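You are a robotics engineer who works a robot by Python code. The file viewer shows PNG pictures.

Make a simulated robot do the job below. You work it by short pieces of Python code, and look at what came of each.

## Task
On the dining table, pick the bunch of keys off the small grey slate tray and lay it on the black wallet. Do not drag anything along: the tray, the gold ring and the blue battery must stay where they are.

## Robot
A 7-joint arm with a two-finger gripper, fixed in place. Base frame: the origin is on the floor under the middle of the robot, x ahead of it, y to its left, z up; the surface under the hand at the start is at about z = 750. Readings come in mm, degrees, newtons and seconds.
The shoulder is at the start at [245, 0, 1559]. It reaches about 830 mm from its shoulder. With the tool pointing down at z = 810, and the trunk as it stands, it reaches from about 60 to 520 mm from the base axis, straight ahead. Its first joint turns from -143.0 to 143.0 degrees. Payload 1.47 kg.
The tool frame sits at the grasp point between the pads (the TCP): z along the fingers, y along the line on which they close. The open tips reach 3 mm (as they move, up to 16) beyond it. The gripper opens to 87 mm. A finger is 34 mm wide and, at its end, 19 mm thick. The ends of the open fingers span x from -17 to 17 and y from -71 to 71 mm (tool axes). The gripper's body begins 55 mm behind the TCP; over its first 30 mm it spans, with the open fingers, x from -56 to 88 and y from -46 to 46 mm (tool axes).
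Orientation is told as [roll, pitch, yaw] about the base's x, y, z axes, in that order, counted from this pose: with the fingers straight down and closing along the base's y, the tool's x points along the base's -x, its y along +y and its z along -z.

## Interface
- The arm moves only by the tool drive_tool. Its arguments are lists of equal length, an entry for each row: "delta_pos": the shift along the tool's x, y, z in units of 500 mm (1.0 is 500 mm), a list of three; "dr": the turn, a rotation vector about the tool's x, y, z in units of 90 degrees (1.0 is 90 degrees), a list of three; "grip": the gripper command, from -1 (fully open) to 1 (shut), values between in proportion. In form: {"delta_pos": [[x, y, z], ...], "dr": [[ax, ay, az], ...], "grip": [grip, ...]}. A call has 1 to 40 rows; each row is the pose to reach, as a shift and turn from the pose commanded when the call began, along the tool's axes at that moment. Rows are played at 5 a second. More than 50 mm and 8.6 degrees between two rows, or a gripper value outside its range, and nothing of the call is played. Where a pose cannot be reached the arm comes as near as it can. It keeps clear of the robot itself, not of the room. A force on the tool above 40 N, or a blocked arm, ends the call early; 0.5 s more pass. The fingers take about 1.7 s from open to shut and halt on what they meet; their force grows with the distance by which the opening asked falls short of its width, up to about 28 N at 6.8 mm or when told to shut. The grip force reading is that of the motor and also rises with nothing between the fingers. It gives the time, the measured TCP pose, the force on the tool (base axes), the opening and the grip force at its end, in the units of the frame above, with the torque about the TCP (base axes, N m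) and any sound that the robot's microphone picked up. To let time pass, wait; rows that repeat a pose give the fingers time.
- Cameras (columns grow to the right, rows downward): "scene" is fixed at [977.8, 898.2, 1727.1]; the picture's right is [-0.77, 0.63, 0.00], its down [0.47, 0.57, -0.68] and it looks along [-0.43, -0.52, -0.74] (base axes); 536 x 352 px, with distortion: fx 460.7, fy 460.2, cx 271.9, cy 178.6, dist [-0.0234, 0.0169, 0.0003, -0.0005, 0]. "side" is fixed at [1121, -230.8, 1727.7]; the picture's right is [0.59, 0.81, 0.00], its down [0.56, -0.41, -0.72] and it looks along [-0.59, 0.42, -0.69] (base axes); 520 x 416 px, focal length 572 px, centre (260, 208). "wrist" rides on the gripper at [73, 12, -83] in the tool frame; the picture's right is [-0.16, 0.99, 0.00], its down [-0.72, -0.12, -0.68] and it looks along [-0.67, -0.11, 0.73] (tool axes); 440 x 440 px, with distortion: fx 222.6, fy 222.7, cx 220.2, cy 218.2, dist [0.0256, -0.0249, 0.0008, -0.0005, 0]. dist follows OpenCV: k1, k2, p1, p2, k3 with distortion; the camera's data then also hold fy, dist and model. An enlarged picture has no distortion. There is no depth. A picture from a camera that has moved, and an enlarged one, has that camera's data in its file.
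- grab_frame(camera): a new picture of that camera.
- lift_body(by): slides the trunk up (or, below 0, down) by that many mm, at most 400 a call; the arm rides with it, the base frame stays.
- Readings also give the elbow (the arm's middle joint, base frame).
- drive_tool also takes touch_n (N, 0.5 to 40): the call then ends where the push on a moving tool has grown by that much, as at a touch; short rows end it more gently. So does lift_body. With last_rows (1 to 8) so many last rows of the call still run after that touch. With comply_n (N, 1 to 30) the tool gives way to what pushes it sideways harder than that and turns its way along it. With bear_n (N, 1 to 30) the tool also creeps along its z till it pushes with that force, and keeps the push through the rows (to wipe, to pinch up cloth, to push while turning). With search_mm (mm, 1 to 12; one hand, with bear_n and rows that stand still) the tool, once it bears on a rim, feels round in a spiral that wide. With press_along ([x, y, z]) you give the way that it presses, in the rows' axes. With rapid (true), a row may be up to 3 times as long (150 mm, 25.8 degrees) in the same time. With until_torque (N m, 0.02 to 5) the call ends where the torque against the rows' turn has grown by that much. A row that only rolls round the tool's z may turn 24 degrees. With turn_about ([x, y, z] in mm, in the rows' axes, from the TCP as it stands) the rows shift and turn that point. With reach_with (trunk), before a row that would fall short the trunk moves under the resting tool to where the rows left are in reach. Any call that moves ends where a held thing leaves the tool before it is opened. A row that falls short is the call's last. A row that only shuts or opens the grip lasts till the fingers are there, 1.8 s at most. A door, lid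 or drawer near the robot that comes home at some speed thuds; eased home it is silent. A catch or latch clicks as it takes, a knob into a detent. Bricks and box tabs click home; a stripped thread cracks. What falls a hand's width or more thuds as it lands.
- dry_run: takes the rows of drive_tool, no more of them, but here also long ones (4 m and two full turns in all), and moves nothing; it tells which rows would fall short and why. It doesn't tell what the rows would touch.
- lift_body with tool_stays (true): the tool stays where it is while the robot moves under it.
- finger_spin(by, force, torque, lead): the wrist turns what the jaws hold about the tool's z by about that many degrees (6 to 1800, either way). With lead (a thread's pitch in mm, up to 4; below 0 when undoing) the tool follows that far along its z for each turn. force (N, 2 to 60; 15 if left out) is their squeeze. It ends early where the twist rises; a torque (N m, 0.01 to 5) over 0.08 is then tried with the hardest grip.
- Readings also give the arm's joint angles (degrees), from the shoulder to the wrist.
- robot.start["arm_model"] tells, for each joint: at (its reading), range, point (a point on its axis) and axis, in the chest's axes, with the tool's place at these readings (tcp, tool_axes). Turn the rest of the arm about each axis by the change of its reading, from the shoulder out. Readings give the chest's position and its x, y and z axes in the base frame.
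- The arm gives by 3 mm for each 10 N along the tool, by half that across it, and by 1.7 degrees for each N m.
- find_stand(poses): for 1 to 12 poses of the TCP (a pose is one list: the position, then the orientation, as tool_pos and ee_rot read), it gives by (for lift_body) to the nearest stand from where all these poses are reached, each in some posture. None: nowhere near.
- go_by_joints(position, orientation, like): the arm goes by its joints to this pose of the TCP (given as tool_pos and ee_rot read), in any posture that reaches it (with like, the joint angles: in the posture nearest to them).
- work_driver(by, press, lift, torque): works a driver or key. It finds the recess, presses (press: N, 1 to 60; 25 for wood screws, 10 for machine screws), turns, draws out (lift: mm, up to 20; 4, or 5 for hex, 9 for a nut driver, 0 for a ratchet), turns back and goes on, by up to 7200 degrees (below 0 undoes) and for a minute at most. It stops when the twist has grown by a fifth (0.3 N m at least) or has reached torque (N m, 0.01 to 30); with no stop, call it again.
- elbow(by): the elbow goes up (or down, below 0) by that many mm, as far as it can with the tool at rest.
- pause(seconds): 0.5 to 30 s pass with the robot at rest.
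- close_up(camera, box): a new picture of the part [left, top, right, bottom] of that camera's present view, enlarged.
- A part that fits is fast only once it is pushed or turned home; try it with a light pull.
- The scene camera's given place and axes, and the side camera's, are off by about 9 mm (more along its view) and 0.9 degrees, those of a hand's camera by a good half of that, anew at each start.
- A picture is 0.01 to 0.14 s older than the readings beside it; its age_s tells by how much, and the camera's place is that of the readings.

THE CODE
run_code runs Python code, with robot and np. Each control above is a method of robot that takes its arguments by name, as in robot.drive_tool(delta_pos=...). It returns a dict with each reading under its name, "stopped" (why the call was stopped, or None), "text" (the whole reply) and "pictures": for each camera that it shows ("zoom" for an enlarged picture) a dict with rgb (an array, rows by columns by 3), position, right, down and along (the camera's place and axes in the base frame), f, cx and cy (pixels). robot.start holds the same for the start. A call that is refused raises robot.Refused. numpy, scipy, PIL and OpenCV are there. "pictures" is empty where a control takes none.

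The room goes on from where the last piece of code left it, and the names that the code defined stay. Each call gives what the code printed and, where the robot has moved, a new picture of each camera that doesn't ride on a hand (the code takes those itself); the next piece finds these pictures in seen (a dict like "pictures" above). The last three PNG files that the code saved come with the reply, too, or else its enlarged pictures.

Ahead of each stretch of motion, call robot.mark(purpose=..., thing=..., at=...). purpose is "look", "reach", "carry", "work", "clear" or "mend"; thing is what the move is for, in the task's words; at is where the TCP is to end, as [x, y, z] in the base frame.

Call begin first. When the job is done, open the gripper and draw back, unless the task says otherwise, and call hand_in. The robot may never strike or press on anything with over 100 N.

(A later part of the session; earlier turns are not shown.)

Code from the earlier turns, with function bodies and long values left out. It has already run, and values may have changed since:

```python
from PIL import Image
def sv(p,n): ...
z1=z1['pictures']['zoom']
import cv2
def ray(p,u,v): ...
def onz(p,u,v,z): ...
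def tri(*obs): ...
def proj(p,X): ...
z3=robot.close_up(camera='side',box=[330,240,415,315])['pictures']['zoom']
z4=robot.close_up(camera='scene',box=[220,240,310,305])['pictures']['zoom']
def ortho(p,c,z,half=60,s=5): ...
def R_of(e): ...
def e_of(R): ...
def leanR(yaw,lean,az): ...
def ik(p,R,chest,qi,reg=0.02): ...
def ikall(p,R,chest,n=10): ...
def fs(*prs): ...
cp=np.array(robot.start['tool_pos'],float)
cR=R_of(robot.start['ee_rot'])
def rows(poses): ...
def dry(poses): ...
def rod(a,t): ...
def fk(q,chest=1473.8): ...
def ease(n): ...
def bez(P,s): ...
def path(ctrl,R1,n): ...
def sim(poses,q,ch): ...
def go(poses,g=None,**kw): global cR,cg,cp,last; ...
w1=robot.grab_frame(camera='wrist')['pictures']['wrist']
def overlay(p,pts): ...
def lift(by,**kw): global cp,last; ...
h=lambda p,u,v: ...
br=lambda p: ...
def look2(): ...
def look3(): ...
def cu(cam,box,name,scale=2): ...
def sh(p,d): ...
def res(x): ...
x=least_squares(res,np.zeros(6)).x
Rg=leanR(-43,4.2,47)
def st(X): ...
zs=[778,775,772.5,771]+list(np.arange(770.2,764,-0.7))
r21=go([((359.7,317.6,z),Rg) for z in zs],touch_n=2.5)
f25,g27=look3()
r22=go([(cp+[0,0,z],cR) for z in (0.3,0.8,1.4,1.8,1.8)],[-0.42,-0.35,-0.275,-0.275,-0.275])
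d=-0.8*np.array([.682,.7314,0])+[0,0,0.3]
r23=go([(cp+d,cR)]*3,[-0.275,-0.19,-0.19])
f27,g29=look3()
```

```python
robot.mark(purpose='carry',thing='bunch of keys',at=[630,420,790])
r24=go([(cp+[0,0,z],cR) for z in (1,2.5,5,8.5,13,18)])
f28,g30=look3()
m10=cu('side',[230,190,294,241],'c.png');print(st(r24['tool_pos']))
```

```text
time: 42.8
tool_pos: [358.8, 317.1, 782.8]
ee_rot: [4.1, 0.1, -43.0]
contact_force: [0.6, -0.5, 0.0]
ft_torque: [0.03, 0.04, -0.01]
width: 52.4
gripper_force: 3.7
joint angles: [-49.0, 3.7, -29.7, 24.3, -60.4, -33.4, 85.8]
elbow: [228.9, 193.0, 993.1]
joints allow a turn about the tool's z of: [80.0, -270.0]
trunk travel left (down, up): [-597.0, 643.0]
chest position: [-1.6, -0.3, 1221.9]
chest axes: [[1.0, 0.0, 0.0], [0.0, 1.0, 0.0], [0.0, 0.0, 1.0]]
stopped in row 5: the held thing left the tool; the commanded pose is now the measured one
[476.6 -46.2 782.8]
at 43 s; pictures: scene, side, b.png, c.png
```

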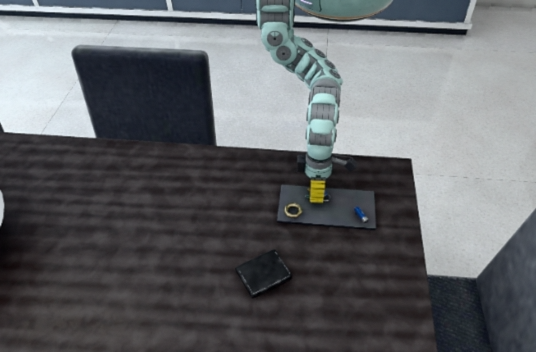

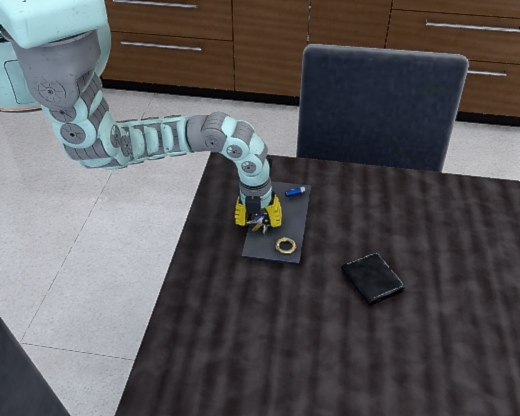

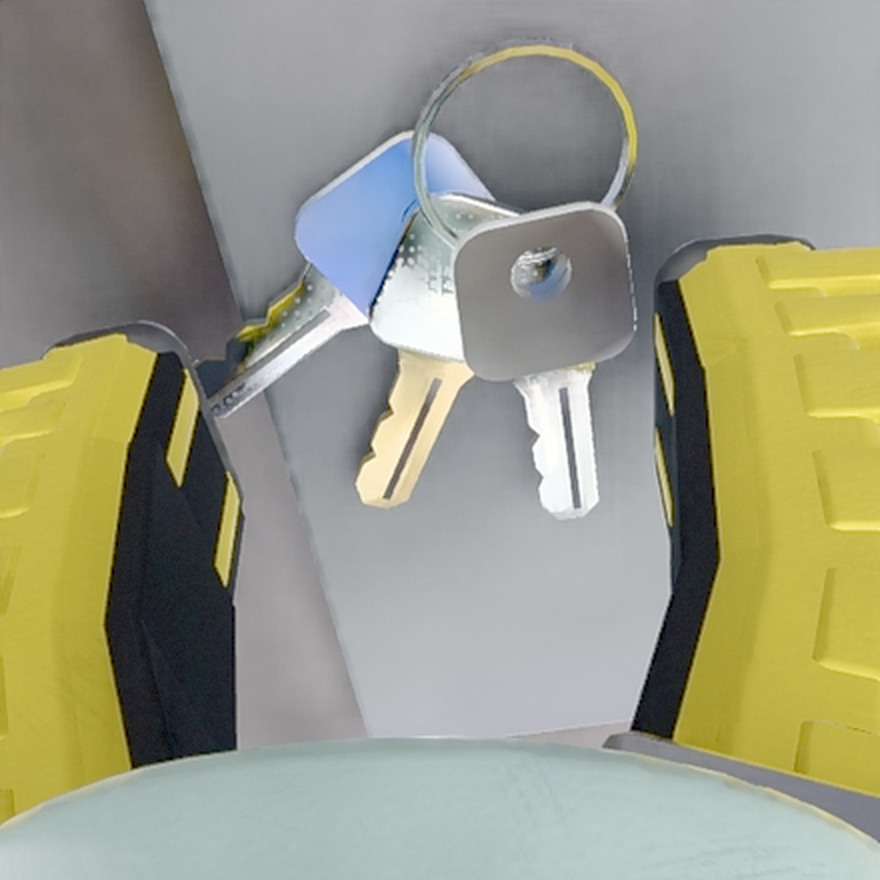

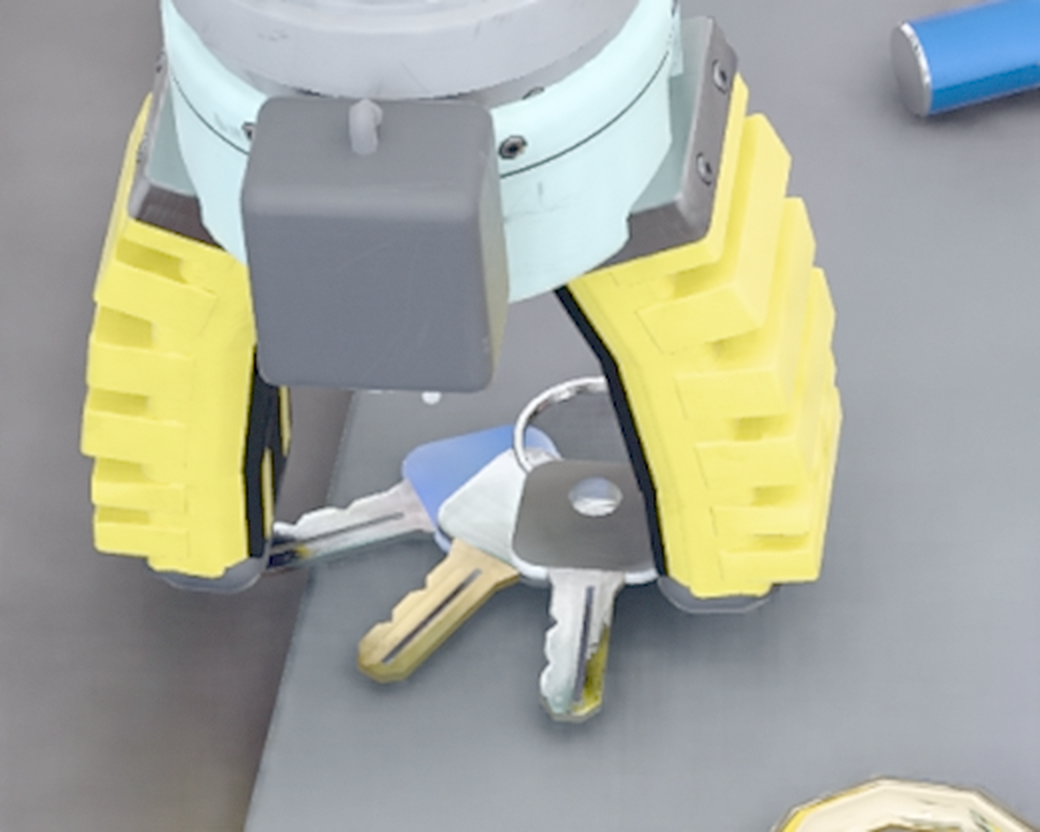

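```python
for nm,f,pts in (('before',f25,((727,350,766),(235,465,761.5),(225,360,759.3))),('E',f27,((670,330,766),(225,340,759.3))),('now',f28,((632,280,766),(200,365,761.5),(218,417,761.5),(225,260,759.3),(541,273,766)))):
    print(nm,[st(onz(*h(f,u,v),z)) for u,v,z in pts])
Image.fromarray(np.hstack([ortho(f27,(358,318),761.5,50,7),ortho(f28,(358,318),761.5,50,7)])).save('a.png')
y5=robot.close_up(camera='side',box=[230,170,330,270])['pictures']['zoom']
Image.fromarray(np.hstack([z1['rgb'],y5['rgb']])).save('b.png')
e1=cu('side',[236,244,262,265],'c.png')
```

```text
before [array([513.5, -41. , 766. ]), array([453.3, -48.9, 761.5]), array([456.1, -34.9, 759.3])]
E [array([508.2, -38. , 766. ]), array([456.3, -33. , 759.3])]
now [array([505.9, -37.9, 766. ]), array([449.2, -41.8, 761.5]), array([448.9, -50.7, 761.5]), array([456.4, -28.8, 759.3]), array([494.8, -34.7, 766. ])]
at 43 s; pictures: a.png, b.png, c.png
```

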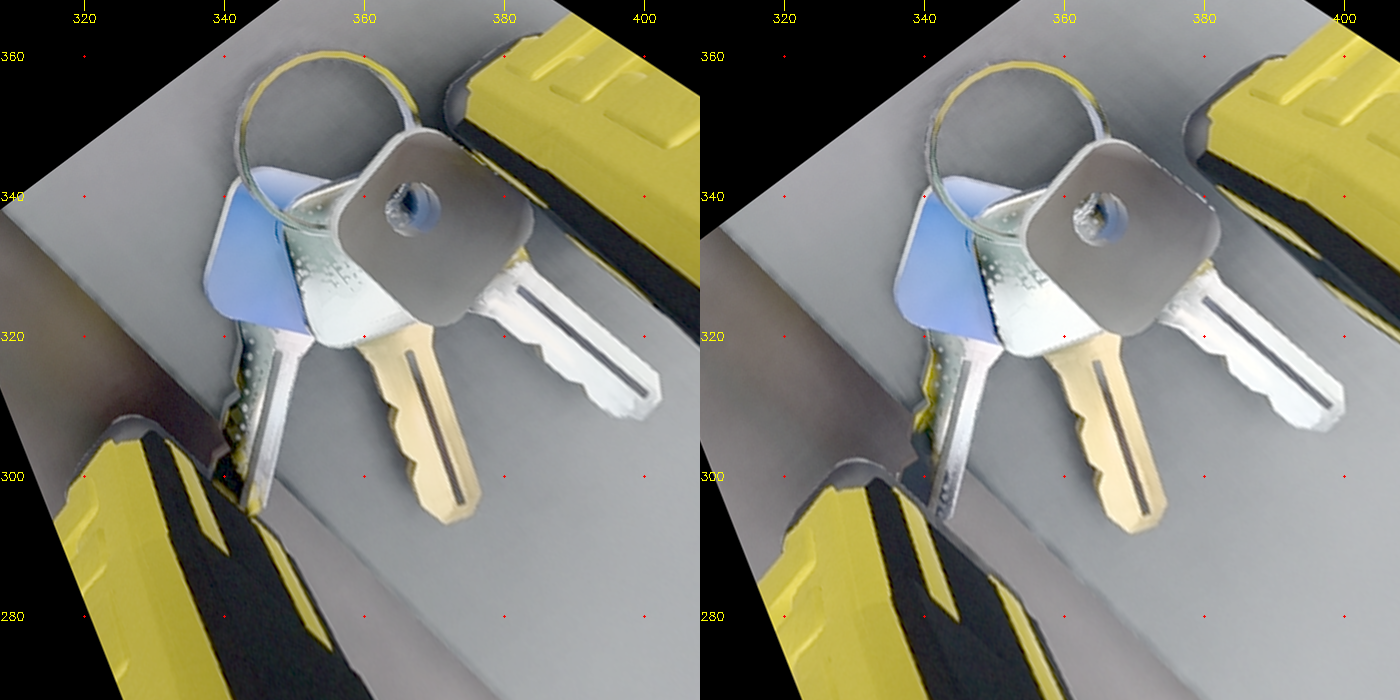

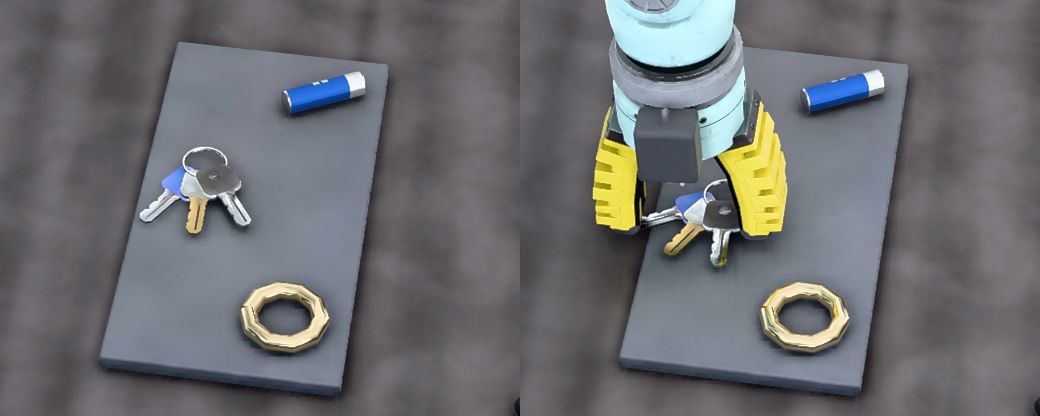

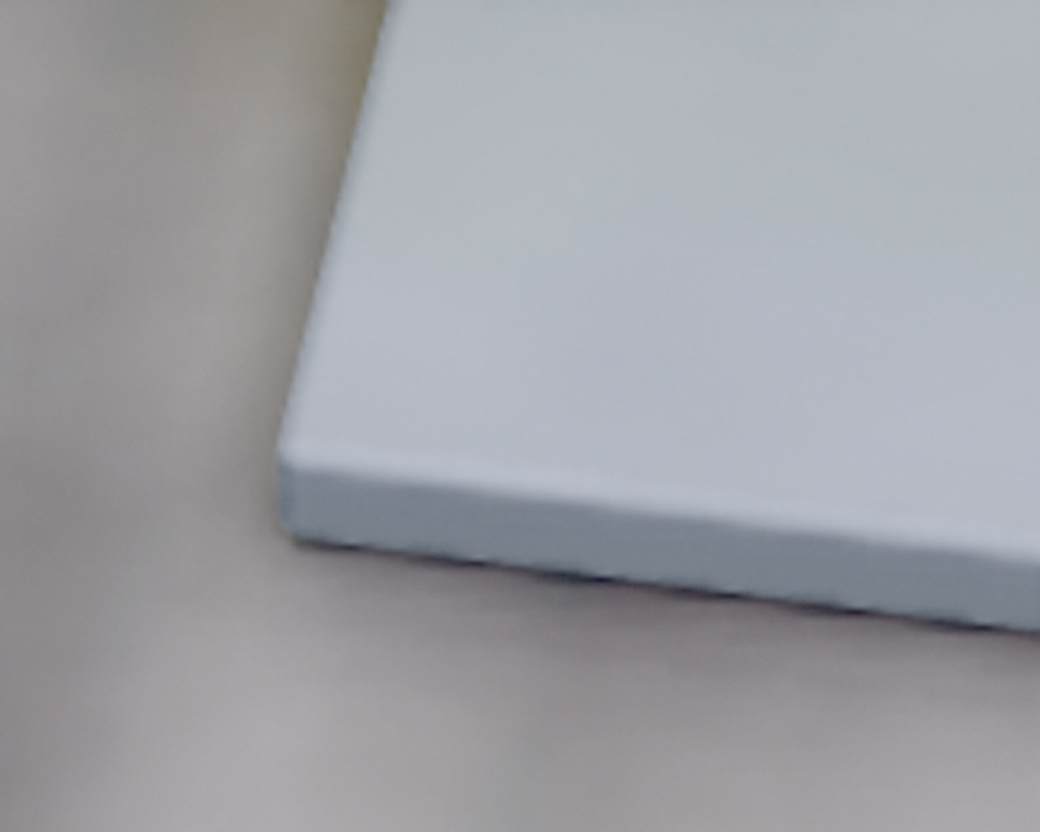

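```python
def xy(s,t,z): return np.array([s*.682-t*.7314,s*.7314+t*.682,z])
robot.mark(purpose='mend',thing='bunch of keys',at=[float(v) for v in xy(474.8,-46.3,771)])
Rg=leanR(-43,5.0,47)
zs=[782,780.5,778,775.5,773.5,772]+list(np.arange(771.2,766,-0.7))
r25=go([(xy(474.8,-46.3,z),Rg) for z in zs],[-0.335]*len(zs),touch_n=2.5)
f29,g31=look3()
m11=cu('side',[230,196,294,247],'c.png');print(st(r25['tool_pos']))
```

```text
time: 45.6
tool_pos: [358.2, 315.5, 770.7]
ee_rot: [5.1, 0.1, -43.0]
contact_force: [0.0, -1.2, 0.3]
ft_torque: [0.04, -0.01, 0.0]
width: 59.7
gripper_force: 3.9
joint angles: [-47.8, 3.0, -29.5, 23.8, -59.3, -32.2, 86.4]
elbow: [229.0, 190.3, 987.4]
joints allow a turn about the tool's z of: [80.0, -310.0]
trunk travel left (down, up): [-597.0, 643.0]
chest position: [-1.6, -0.3, 1221.9]
chest axes: [[1.0, 0.0, 0.0], [0.0, 1.0, 0.0], [0.0, 0.0, 1.0]]
stopped in row 11: the force on the tool changed by as much as was asked; the commanded pose now lies on the row's line, as far along as the tool got
[475.  -46.8 770.7]
at 46 s; pictures: scene, side, b.png, c.png
```

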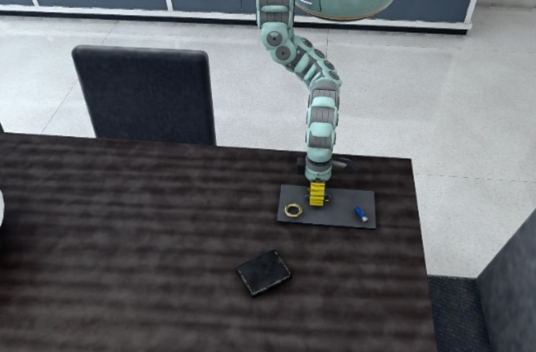

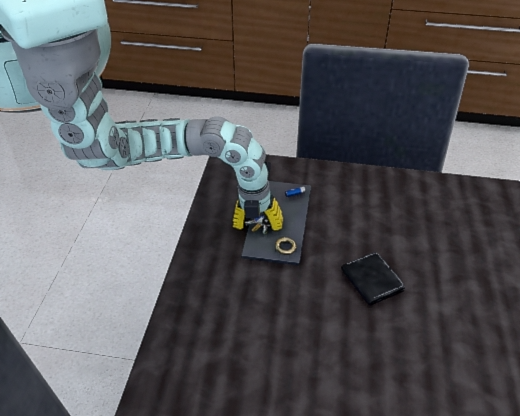

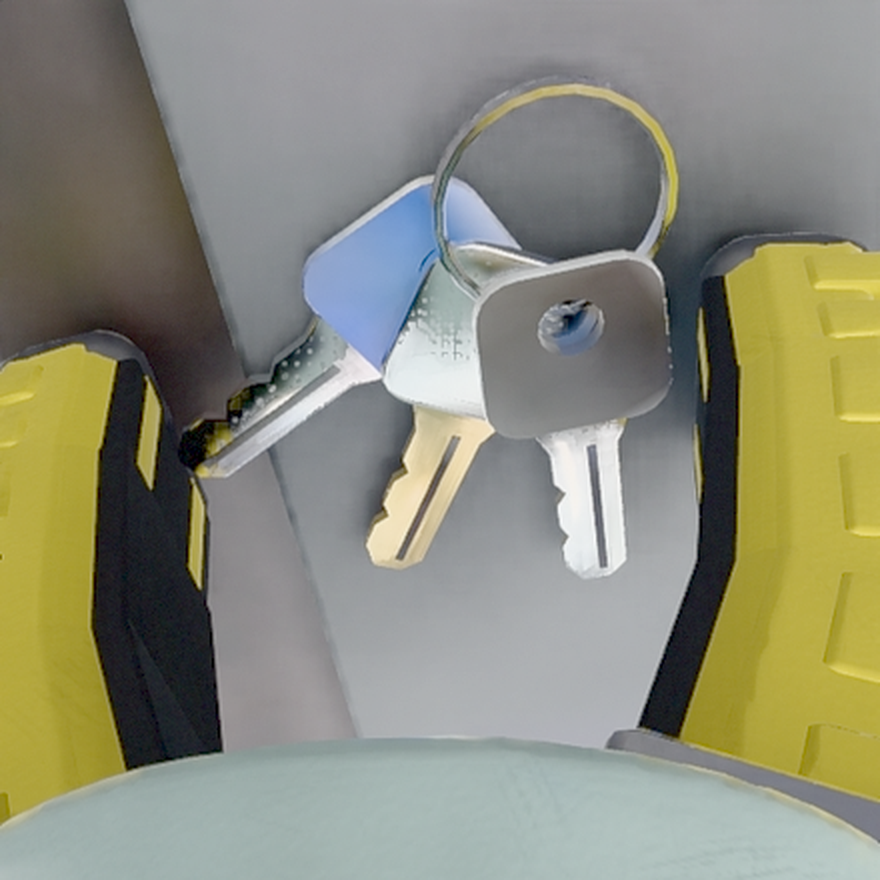

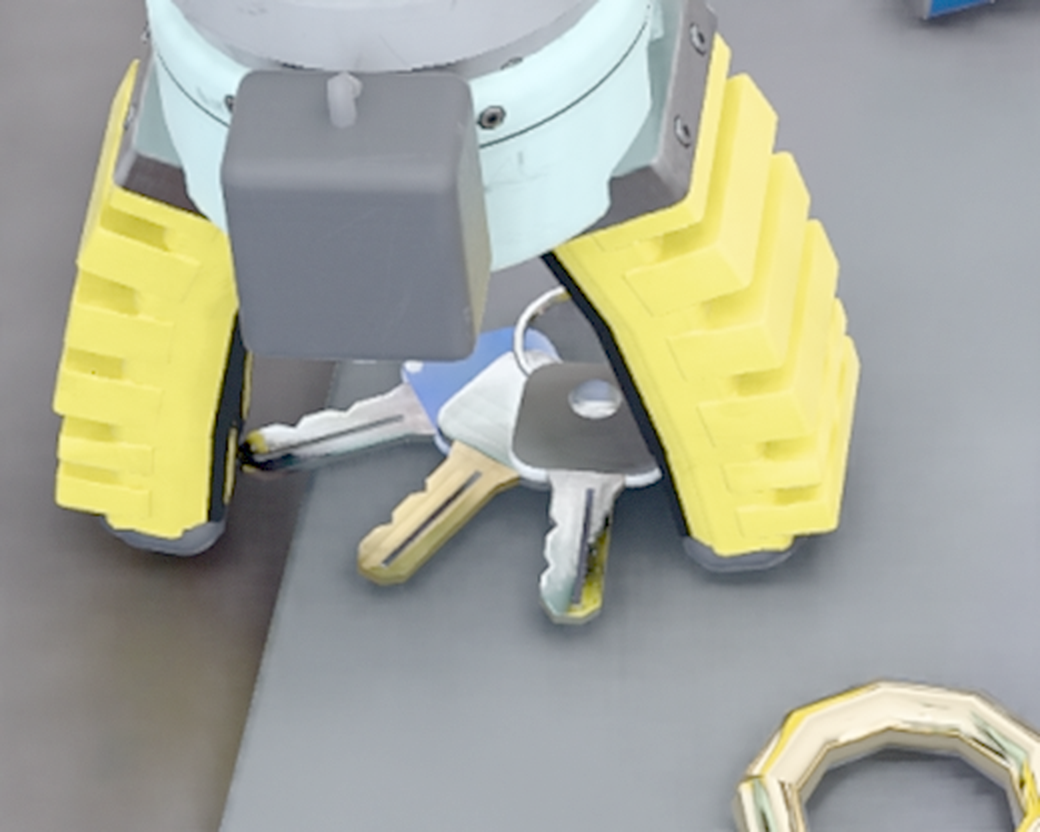

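```python
r26=go([(cp+[0,0,z],cR) for z in (0.3,0.8,1.3,1.6,1.6,1.6)],[-0.26,-0.19,-0.115,-0.115,-0.115,-0.115])
f30,g32=look3()
m12=cu('side',[230,196,294,247],'c.png');print(st(r26['tool_pos']))
```

```text
time: 47.7
tool_pos: [357.9, 315.3, 771.6]
ee_rot: [5.1, -0.1, -43.0]
contact_force: [0.2, -0.6, -0.2]
mean force: [-0.09, 0.3, -0.21]
ft_torque: [0.01, -0.02, 0.04]
width: 51.7
gripper_force: 12.8
joint angles: [-48.4, 2.9, -29.5, 24.0, -59.7, -32.2, 86.1]
elbow: [228.3, 189.0, 989.2]
joints allow a turn about the tool's z of: [80.0, -310.0]
trunk travel left (down, up): [-597.0, 643.0]
chest position: [-1.6, -0.3, 1221.9]
chest axes: [[1.0, 0.0, 0.0], [0.0, 1.0, 0.0], [0.0, 0.0, 1.0]]
[474.7 -46.7 771.6]
at 48 s; pictures: scene, side, b.png, c.png
```

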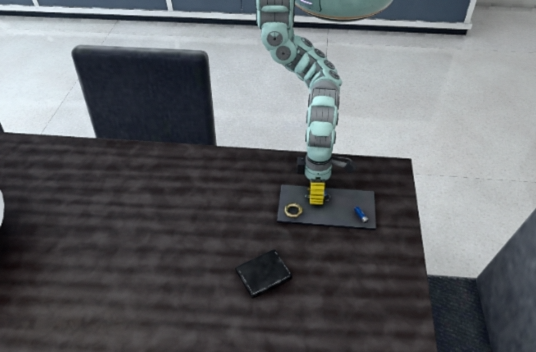

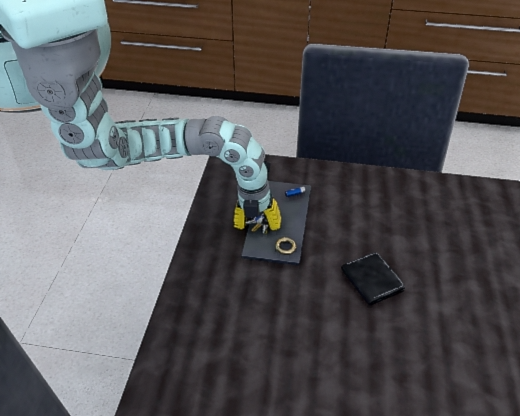

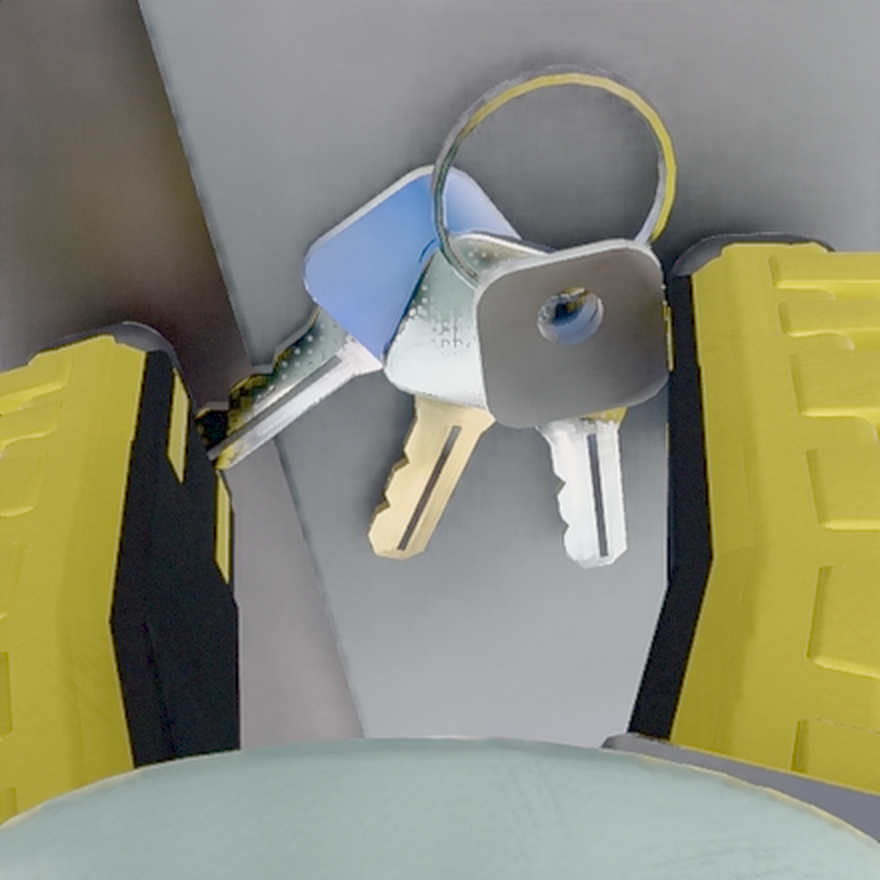

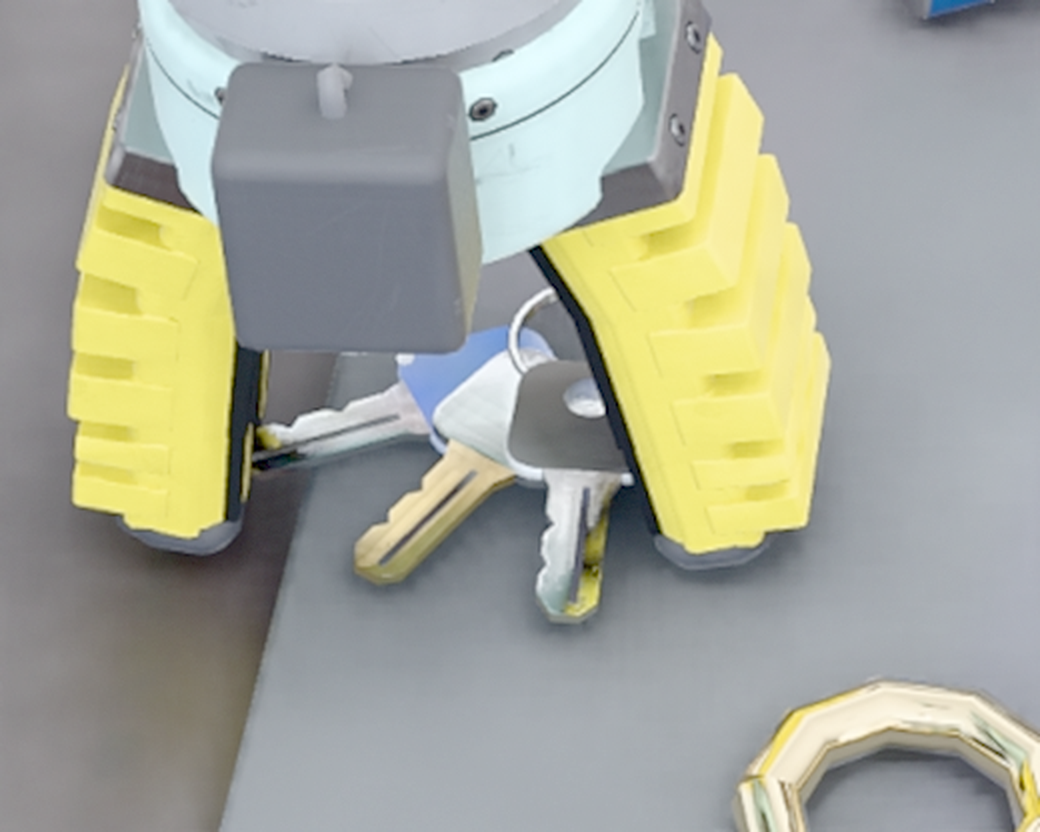

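```python
robot.mark(purpose='carry',thing='bunch of keys',at=[630,420,790])
r27=go([(cp+[0,0,z],cR) for z in (1,2.5,5,8.5,13,18)])
f31,g33=look3()
m13=cu('side',[230,190,294,241],'c.png');print(st(r27['tool_pos']))
```

```text
time: 49.4
tool_pos: [357.7, 314.3, 788.7]
ee_rot: [5.2, -0.1, -43.0]
contact_force: [0.7, 0.2, -0.7]
ft_torque: [-0.01, -0.01, 0.03]
width: 51.0
gripper_force: 13.8
joint angles: [-51.2, 3.6, -29.9, 25.1, -61.5, -33.5, 84.8]
elbow: [222.5, 193.2, 995.5]
joints allow a turn about the tool's z of: [80.0, -270.0]
trunk travel left (down, up): [-597.0, 643.0]
chest position: [-1.6, -0.3, 1221.9]
chest axes: [[1.0, 0.0, -0.0001], [0.0, 1.0, -0.0001], [0.0001, 0.0001, 1.0]]
[473.8 -47.3 788.7]
at 49 s; pictures: scene, side, b.png, c.png
```

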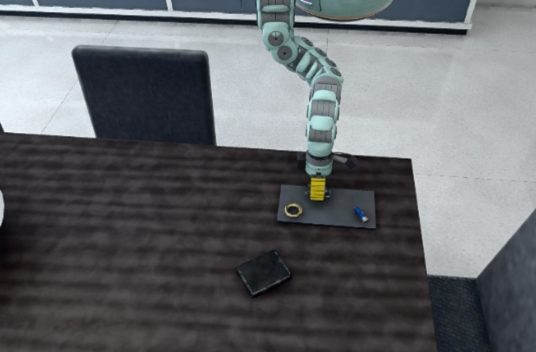

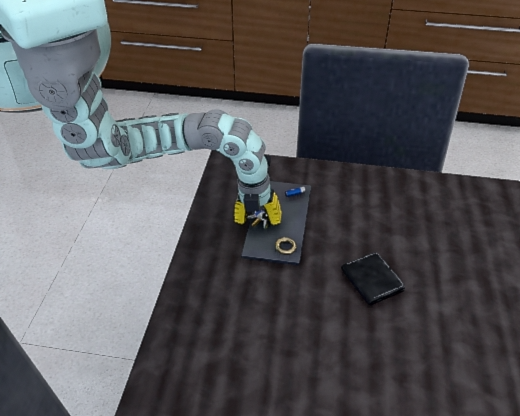

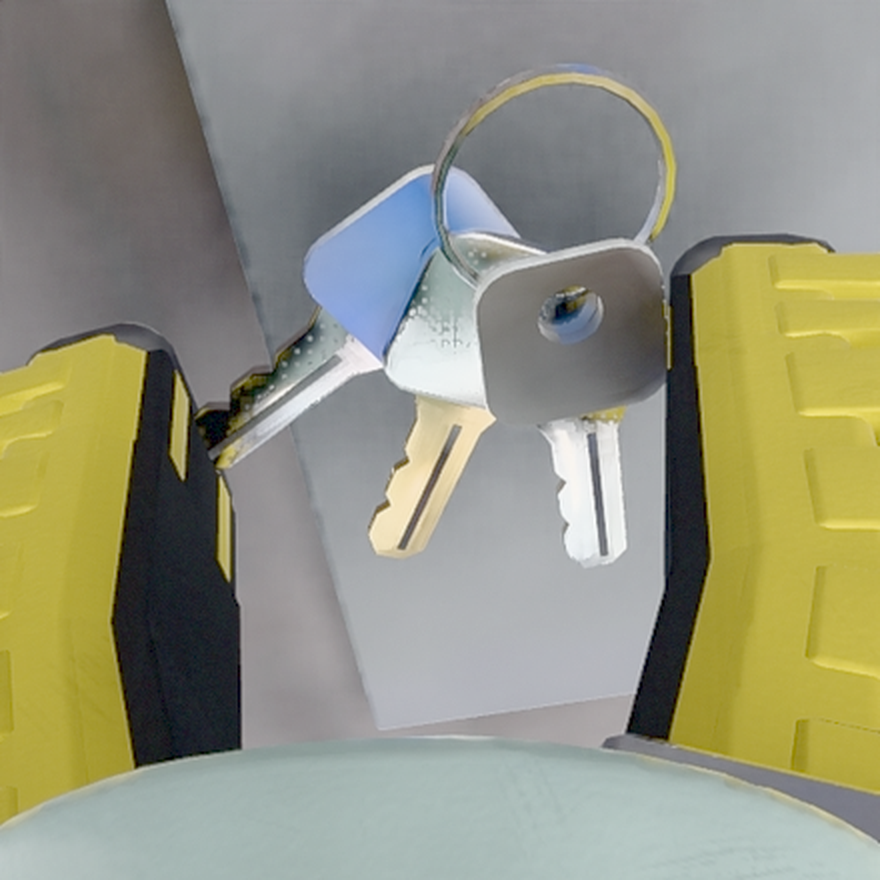

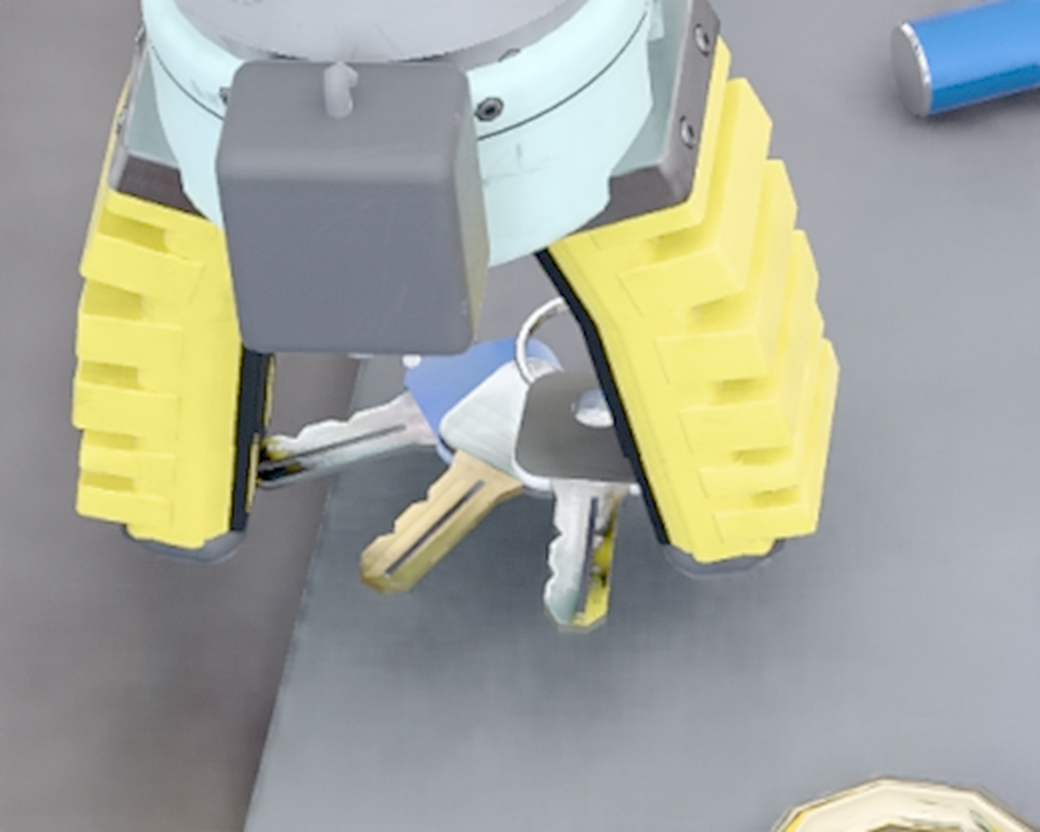

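```python
y3=robot.close_up(camera='side',box=[330,240,415,315])['pictures']['zoom']
print('wallet change',np.abs(y3['rgb'].astype(float)-z3['rgb']).mean())
W={'s1':((120,132),(324,64)),'s2':((268,321),(125,159)),'k1':((281,73),(403,189)),'k2':((429,251),(204,287))}
Wp={k:tri((sh(z3,x[3:]),*a),(sh(z4,x[:3]),*b))[0] for k,(a,b) in W.items()};print(Wp,np.mean(list(Wp.values()),0))
w1b=dict(w1);w1b['rgb']=br(w1)
Image.fromarray(np.hstack([ortho(w1b,(630,425),767,90,3),ortho(sh(y3,x[3:]),(630,425),767,90,3)])).save('a.png')
qn=np.array(r27['joint angles'])
for lean,drop in ((15,148),(16,138),(17,138),(18,128)):
    Rw=leanR(47,lean,47)
    P=path([(375,335,850),(520,400,806+drop),(627,413,804+drop)],Rw,24)
    print(lean,drop,dry(P+[((627,413,792+drop),Rw),((627,413,778+drop),Rw)]))
    for z in (804,780): print(ik(np.array([627,413,z+drop]),Rw,1222,np.array([-45,26,-4,5,-5,-27,0.]),0.005))
```

```text
wallet change 1.1110022189349111
{'s1': array([568.9, 397.5, 767.4]), 's2': array([667.7, 380.2, 767.3]), 'k1': array([583.5, 468.8, 767.6]), 'k2': array([679.2, 451.3, 767.4])} [624.8 424.5 767.4]
15 148 every row is in reach
(array([-45. ,  29.6,  -1.6,   2.6,  -0.4, -28. ,   1.1]), np.float64(0.0018165693359227441))
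(array([-47.2,  30. ,  -0. ,   0.1,  -0.1, -25.1,   0.3]), np.float64(0.8418531779075442))
16 138 every row is in reach
(array([-43. ,  27.9,  -2.9,   4.4,  -1.1, -28.5,   1.7]), np.float64(0.00022234089328067782))
(array([-45.1,  28.1,  -1.5,   2.4,  -0.6, -26. ,   1.1]), np.float64(0.0020899922508591825))
17 138 every row is in reach
(array([-41.5,  26.9,  -4. ,   6. ,  -2. , -29.3,   2. ]), np.float64(0.00032999794921769853))
(array([-42.8,  26.7,  -3.1,   4.7,  -1.6, -27.3,   1.7]), np.float64(0.0001358172484005977))
18 128 every row is in reach
(array([-40.8,  25.8,  -4.6,   6.9,  -2.7, -29.1,   2.1]), np.float64(0.0004981586292737274))
(array([-42.1,  25.7,  -3.6,   5.5,  -2.2, -27. ,   1.8]), np.float64(0.000137024767959498))
at 49 s; pictures: scene, side, a.png
```

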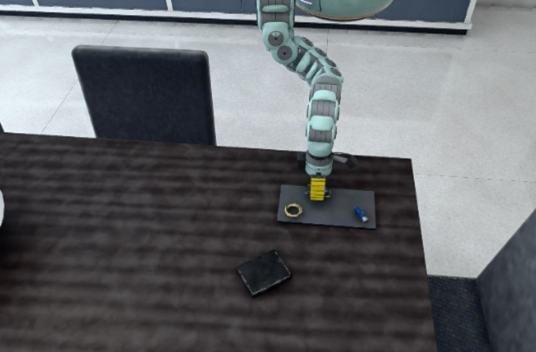

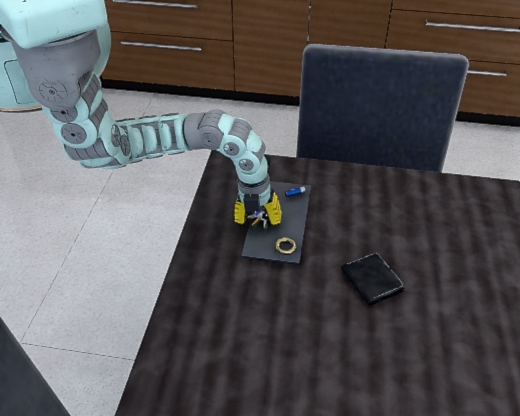

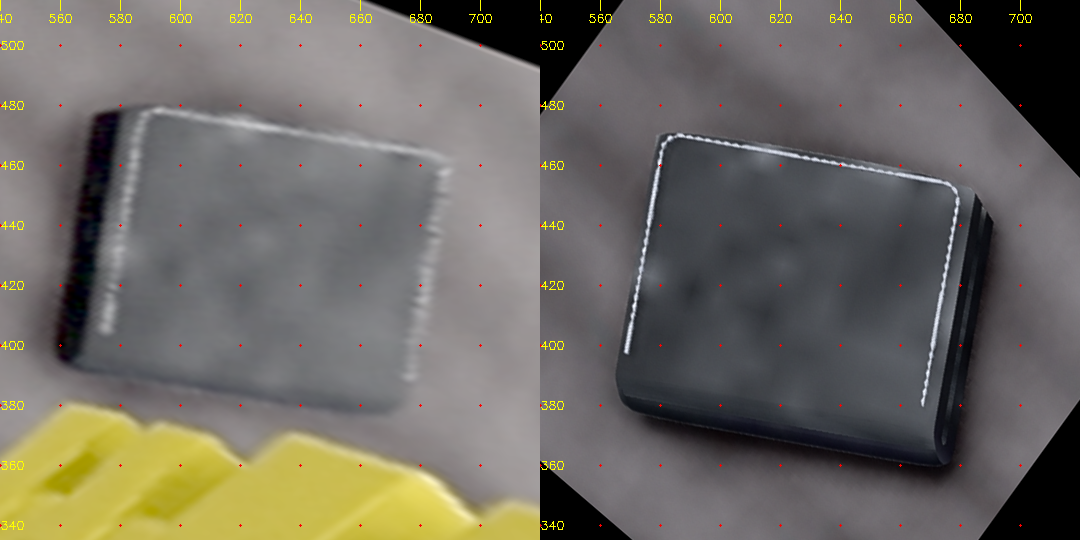

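```python
robot.mark(purpose='carry',thing='bunch of keys',at=[627,414,787])
Rw=leanR(47,16,47)
P=path([(375,335,850),(520,400,950),(627,414,950)],Rw,24)
t=dry(P);print(t)
if t.startswith('every'):
    r28=go(P)
    w4=robot.grab_frame(camera='wrist')['pictures']['wrist'];w4['rgb']=br(w4)
    Image.fromarray(w4['rgb']).resize((880,880),Image.LANCZOS).save('a.png')
    f32=robot.close_up(camera='wrist',box=[120,100,330,310])['pictures']['zoom'];Image.fromarray(br(f32)).resize((880,880),Image.LANCZOS).save('b.png')
    Image.fromarray(ortho(w4,(630,425),767,90,3)).save('c.png')
```

```text
every row is in reach
time: 54.6
tool_pos: [627.0, 413.5, 950.0]
ee_rot: [0.0, -15.9, 47.1]
contact_force: [0.1, -1.1, -0.8]
ft_torque: [-0.03, -0.01, -0.01]
width: 51.0
gripper_force: 13.9
joint angles: [-35.0, 31.0, -8.4, 0.1, -0.6, -25.8, 5.0]
elbow: [487.2, 243.8, 1173.3]
joints allow a turn about the tool's z of: [170.0, -170.0]
trunk travel left (down, up): [-597.0, 643.0]
chest position: [-1.7, -0.4, 1221.6]
chest axes: [[1.0, 0.0, -0.0001], [0.0, 1.0, -0.0001], [0.0001, 0.0001, 1.0]]
at 55 s; pictures: scene, side, a.png, b.png, c.png
```

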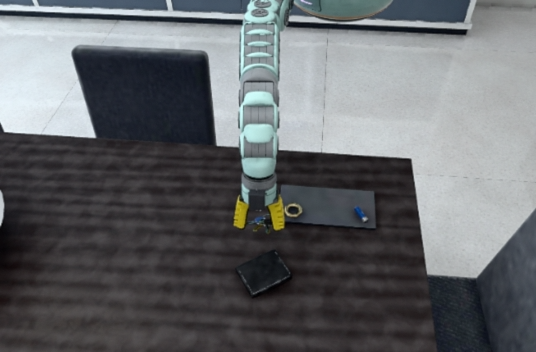

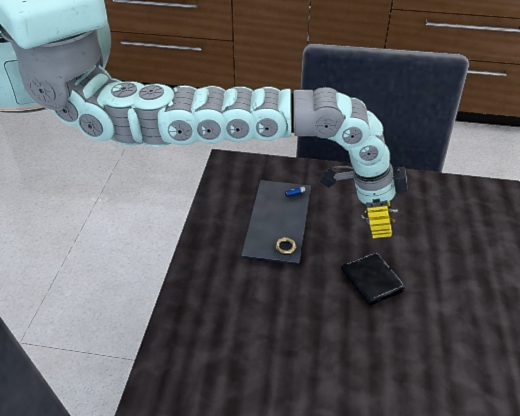

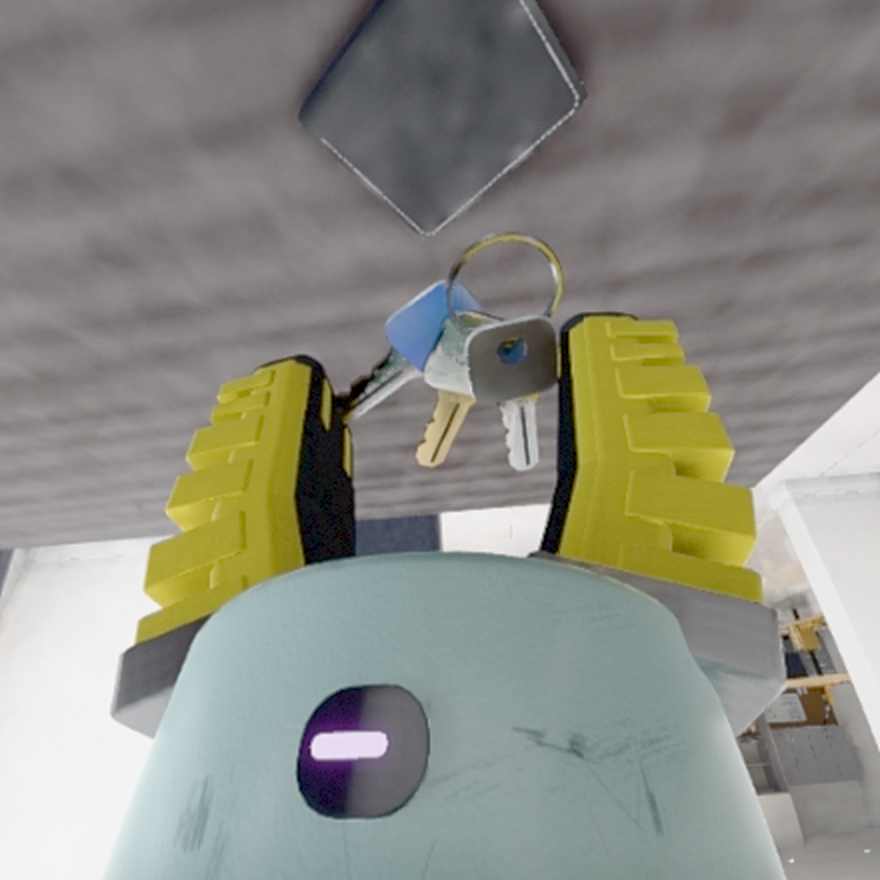

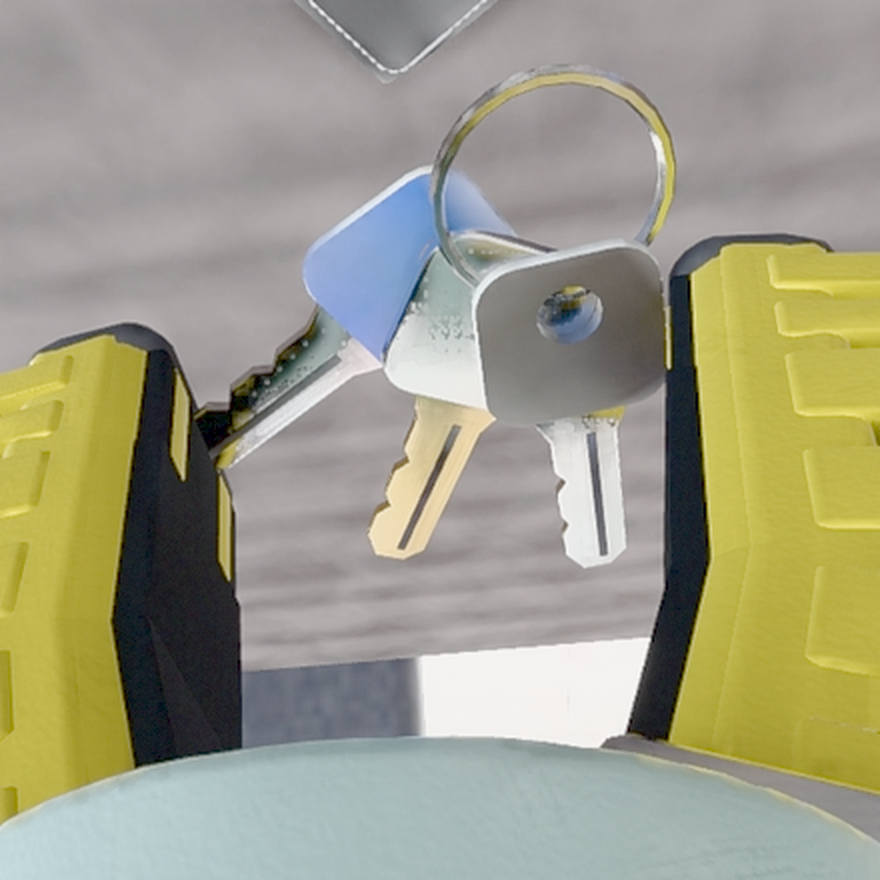

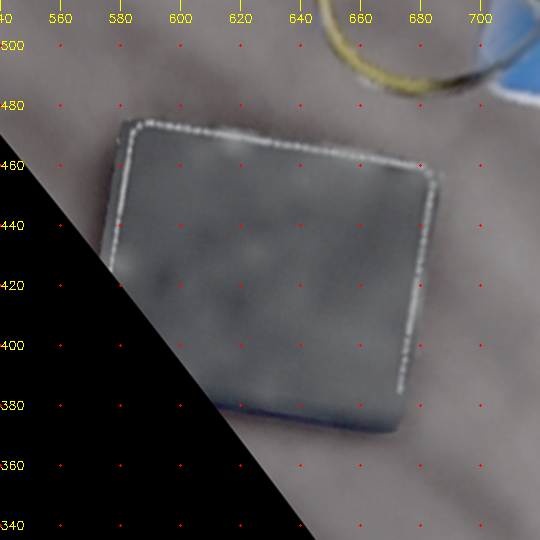

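```python
r29=lift(-140)
w5=robot.close_up(camera='wrist',box=[80,50,370,340])['pictures']['zoom'];w5['rgb']=br(w5)
Image.fromarray(w5['rgb']).resize((880,880),Image.LANCZOS).save('a.png')
# outline of the keys in the tool frame, from the picture at the grasp
T=np.array(r26['tool_pos']);RR=R_of(r26['ee_rot'])
KP=[RR.T@(onz(*h(f30,u,v),z)-T) for u,v,z in ((570,70,765),(650,110,765),(675,180,765),(470,115,765),(306,265,762),(200,440,762),(395,557,764),(600,566,766),(665,330,766))]
T=np.array(r29['tool_pos']);RR=R_of(r29['ee_rot'])
im=ortho(w5,(630,425),767,90,4)
for k in KP:
    X=T+RR@k;print(X);cv2.circle(im,(int((X[0]-540)*4),int((515-X[1])*4)),4,(0,255,0),-1)
Image.fromarray(im).save('b.png');cu('side',[330,235,415,310],'c.png');
```

```text
time: 56.9
tool_pos: [628.4, 411.9, 810.5]
ee_rot: [0.0, -16.0, 46.9]
contact_force: [0.3, 0.6, -0.7]
ft_torque: [0.0, -0.02, -0.02]
width: 51.0
gripper_force: 14.1
joint angles: [-35.5, 31.0, -8.1, 0.0, -0.5, -25.7, 4.8]
elbow: [486.9, 246.0, 1033.1]
trunk travel left (down, up): [-457.0, 783.0]
chest position: [-0.3, 0.3, 1082.2]
chest axes: [[1.0, 0.0, 0.0003], [0.0, 1.0, 0.0001], [-0.0003, -0.0001, 1.0]]
[590.2 400.  791.9]
[588.3 409.  792.7]
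[591.5 416.3 794.6]
[598.8 394.7 793.4]
[622.5 391.2 795.9]
[649.4 392.7 803.2]
[650.7 423.9 810.2]
[634.6 448.4 811.6]
[603.4 427.8 800.4]
at 57 s; pictures: scene, side, a.png, b.png, c.png
```

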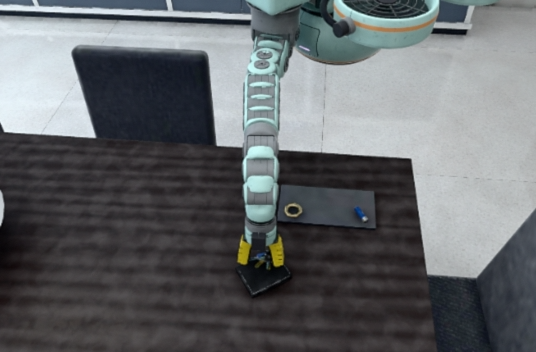

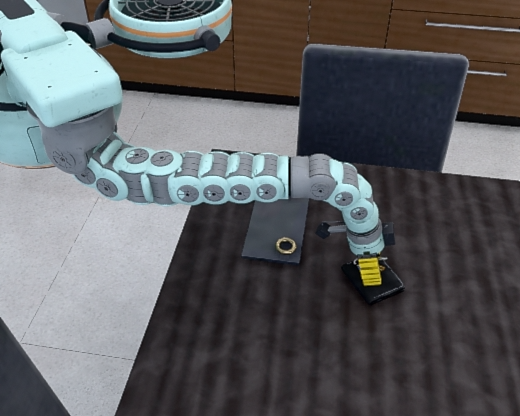

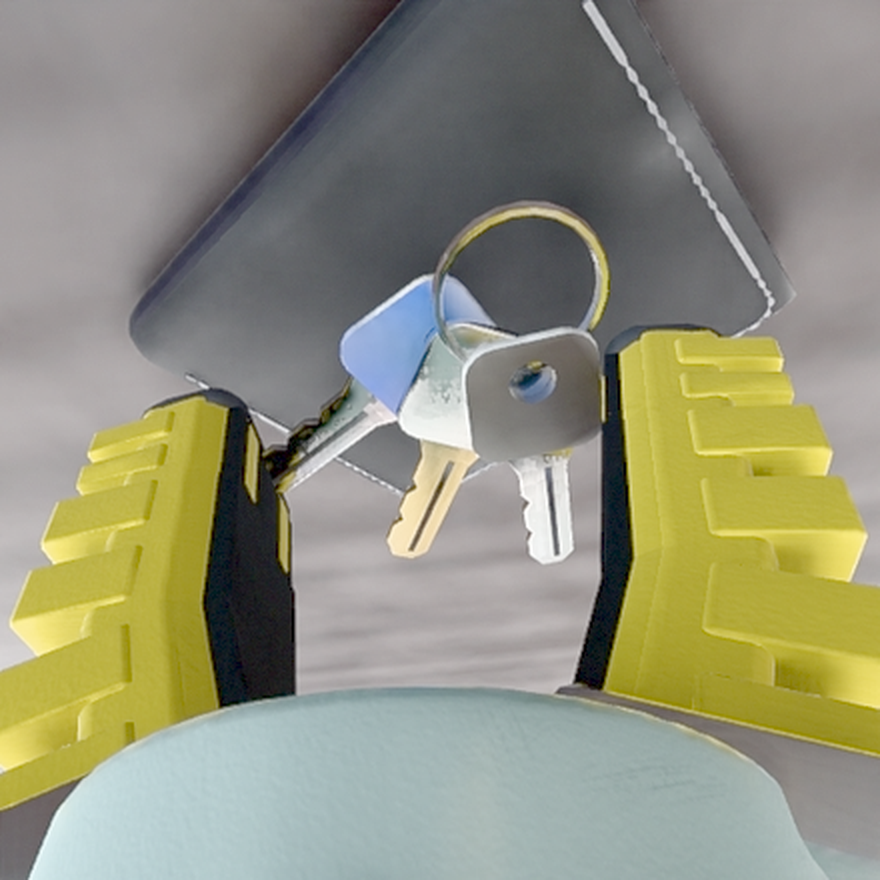

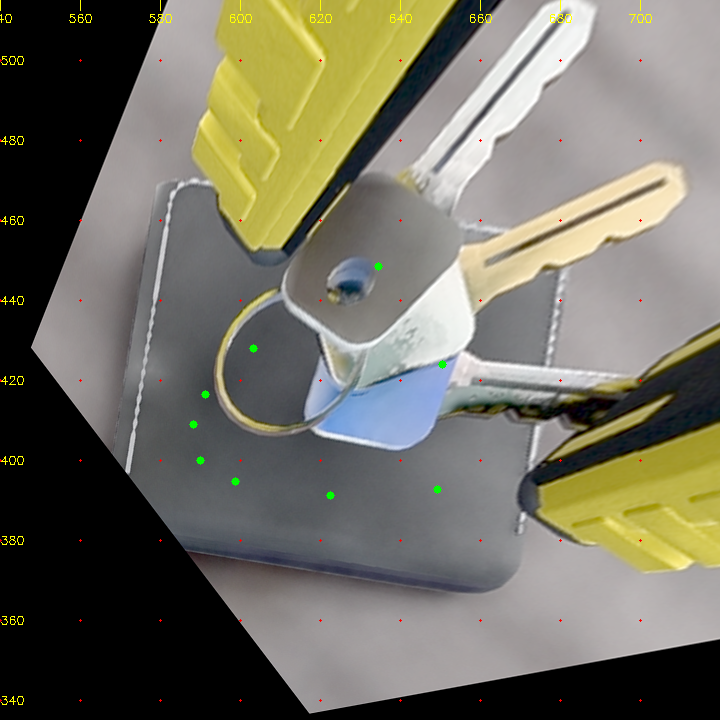

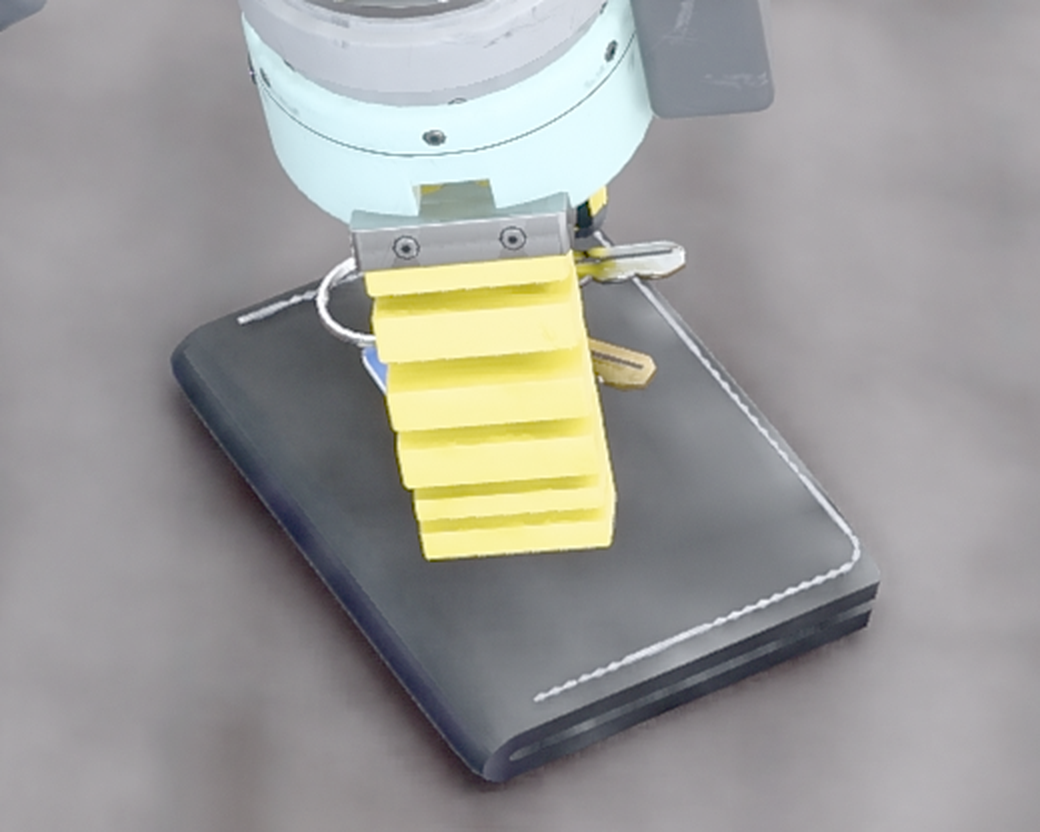

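```python
print(cp)
zs=[807,802.5,798,794,791,789]+list(np.arange(788,779.5,-1.0))
P=[((cp[0],cp[1],z),cR) for z in zs]
t=dry(P);print(t)
if t.startswith('every'):
    r30=go(P,touch_n=2.5)
    f33,g34=look3()
```

```text
[627.  414.  810.6]
every row is in reach
time: 59.5
tool_pos: [628.2, 413.3, 785.6]
ee_rot: [-0.2, -16.1, 47.0]
contact_force: [-0.7, 0.3, 2.0]
ft_torque: [0.0, 0.04, -0.01]
width: 40.8
gripper_force: 5.5
joint angles: [-41.0, 31.4, -4.3, -2.2, -0.2, -23.1, 2.8]
elbow: [484.3, 254.6, 1024.6]
joints allow a turn about the tool's z of: [170.0, -170.0]
trunk travel left (down, up): [-454.0, 786.0]
chest position: [1.2, -0.3, 1079.8]
chest axes: [[1.0, 0.0001, 0.0002], [-0.0001, 1.0, 0.0003], [-0.0002, -0.0003, 1.0]]
stopped in row 11: the held thing left the tool; the commanded pose is now the measured one
at 60 s; pictures: scene, side, b.png, c.png
```

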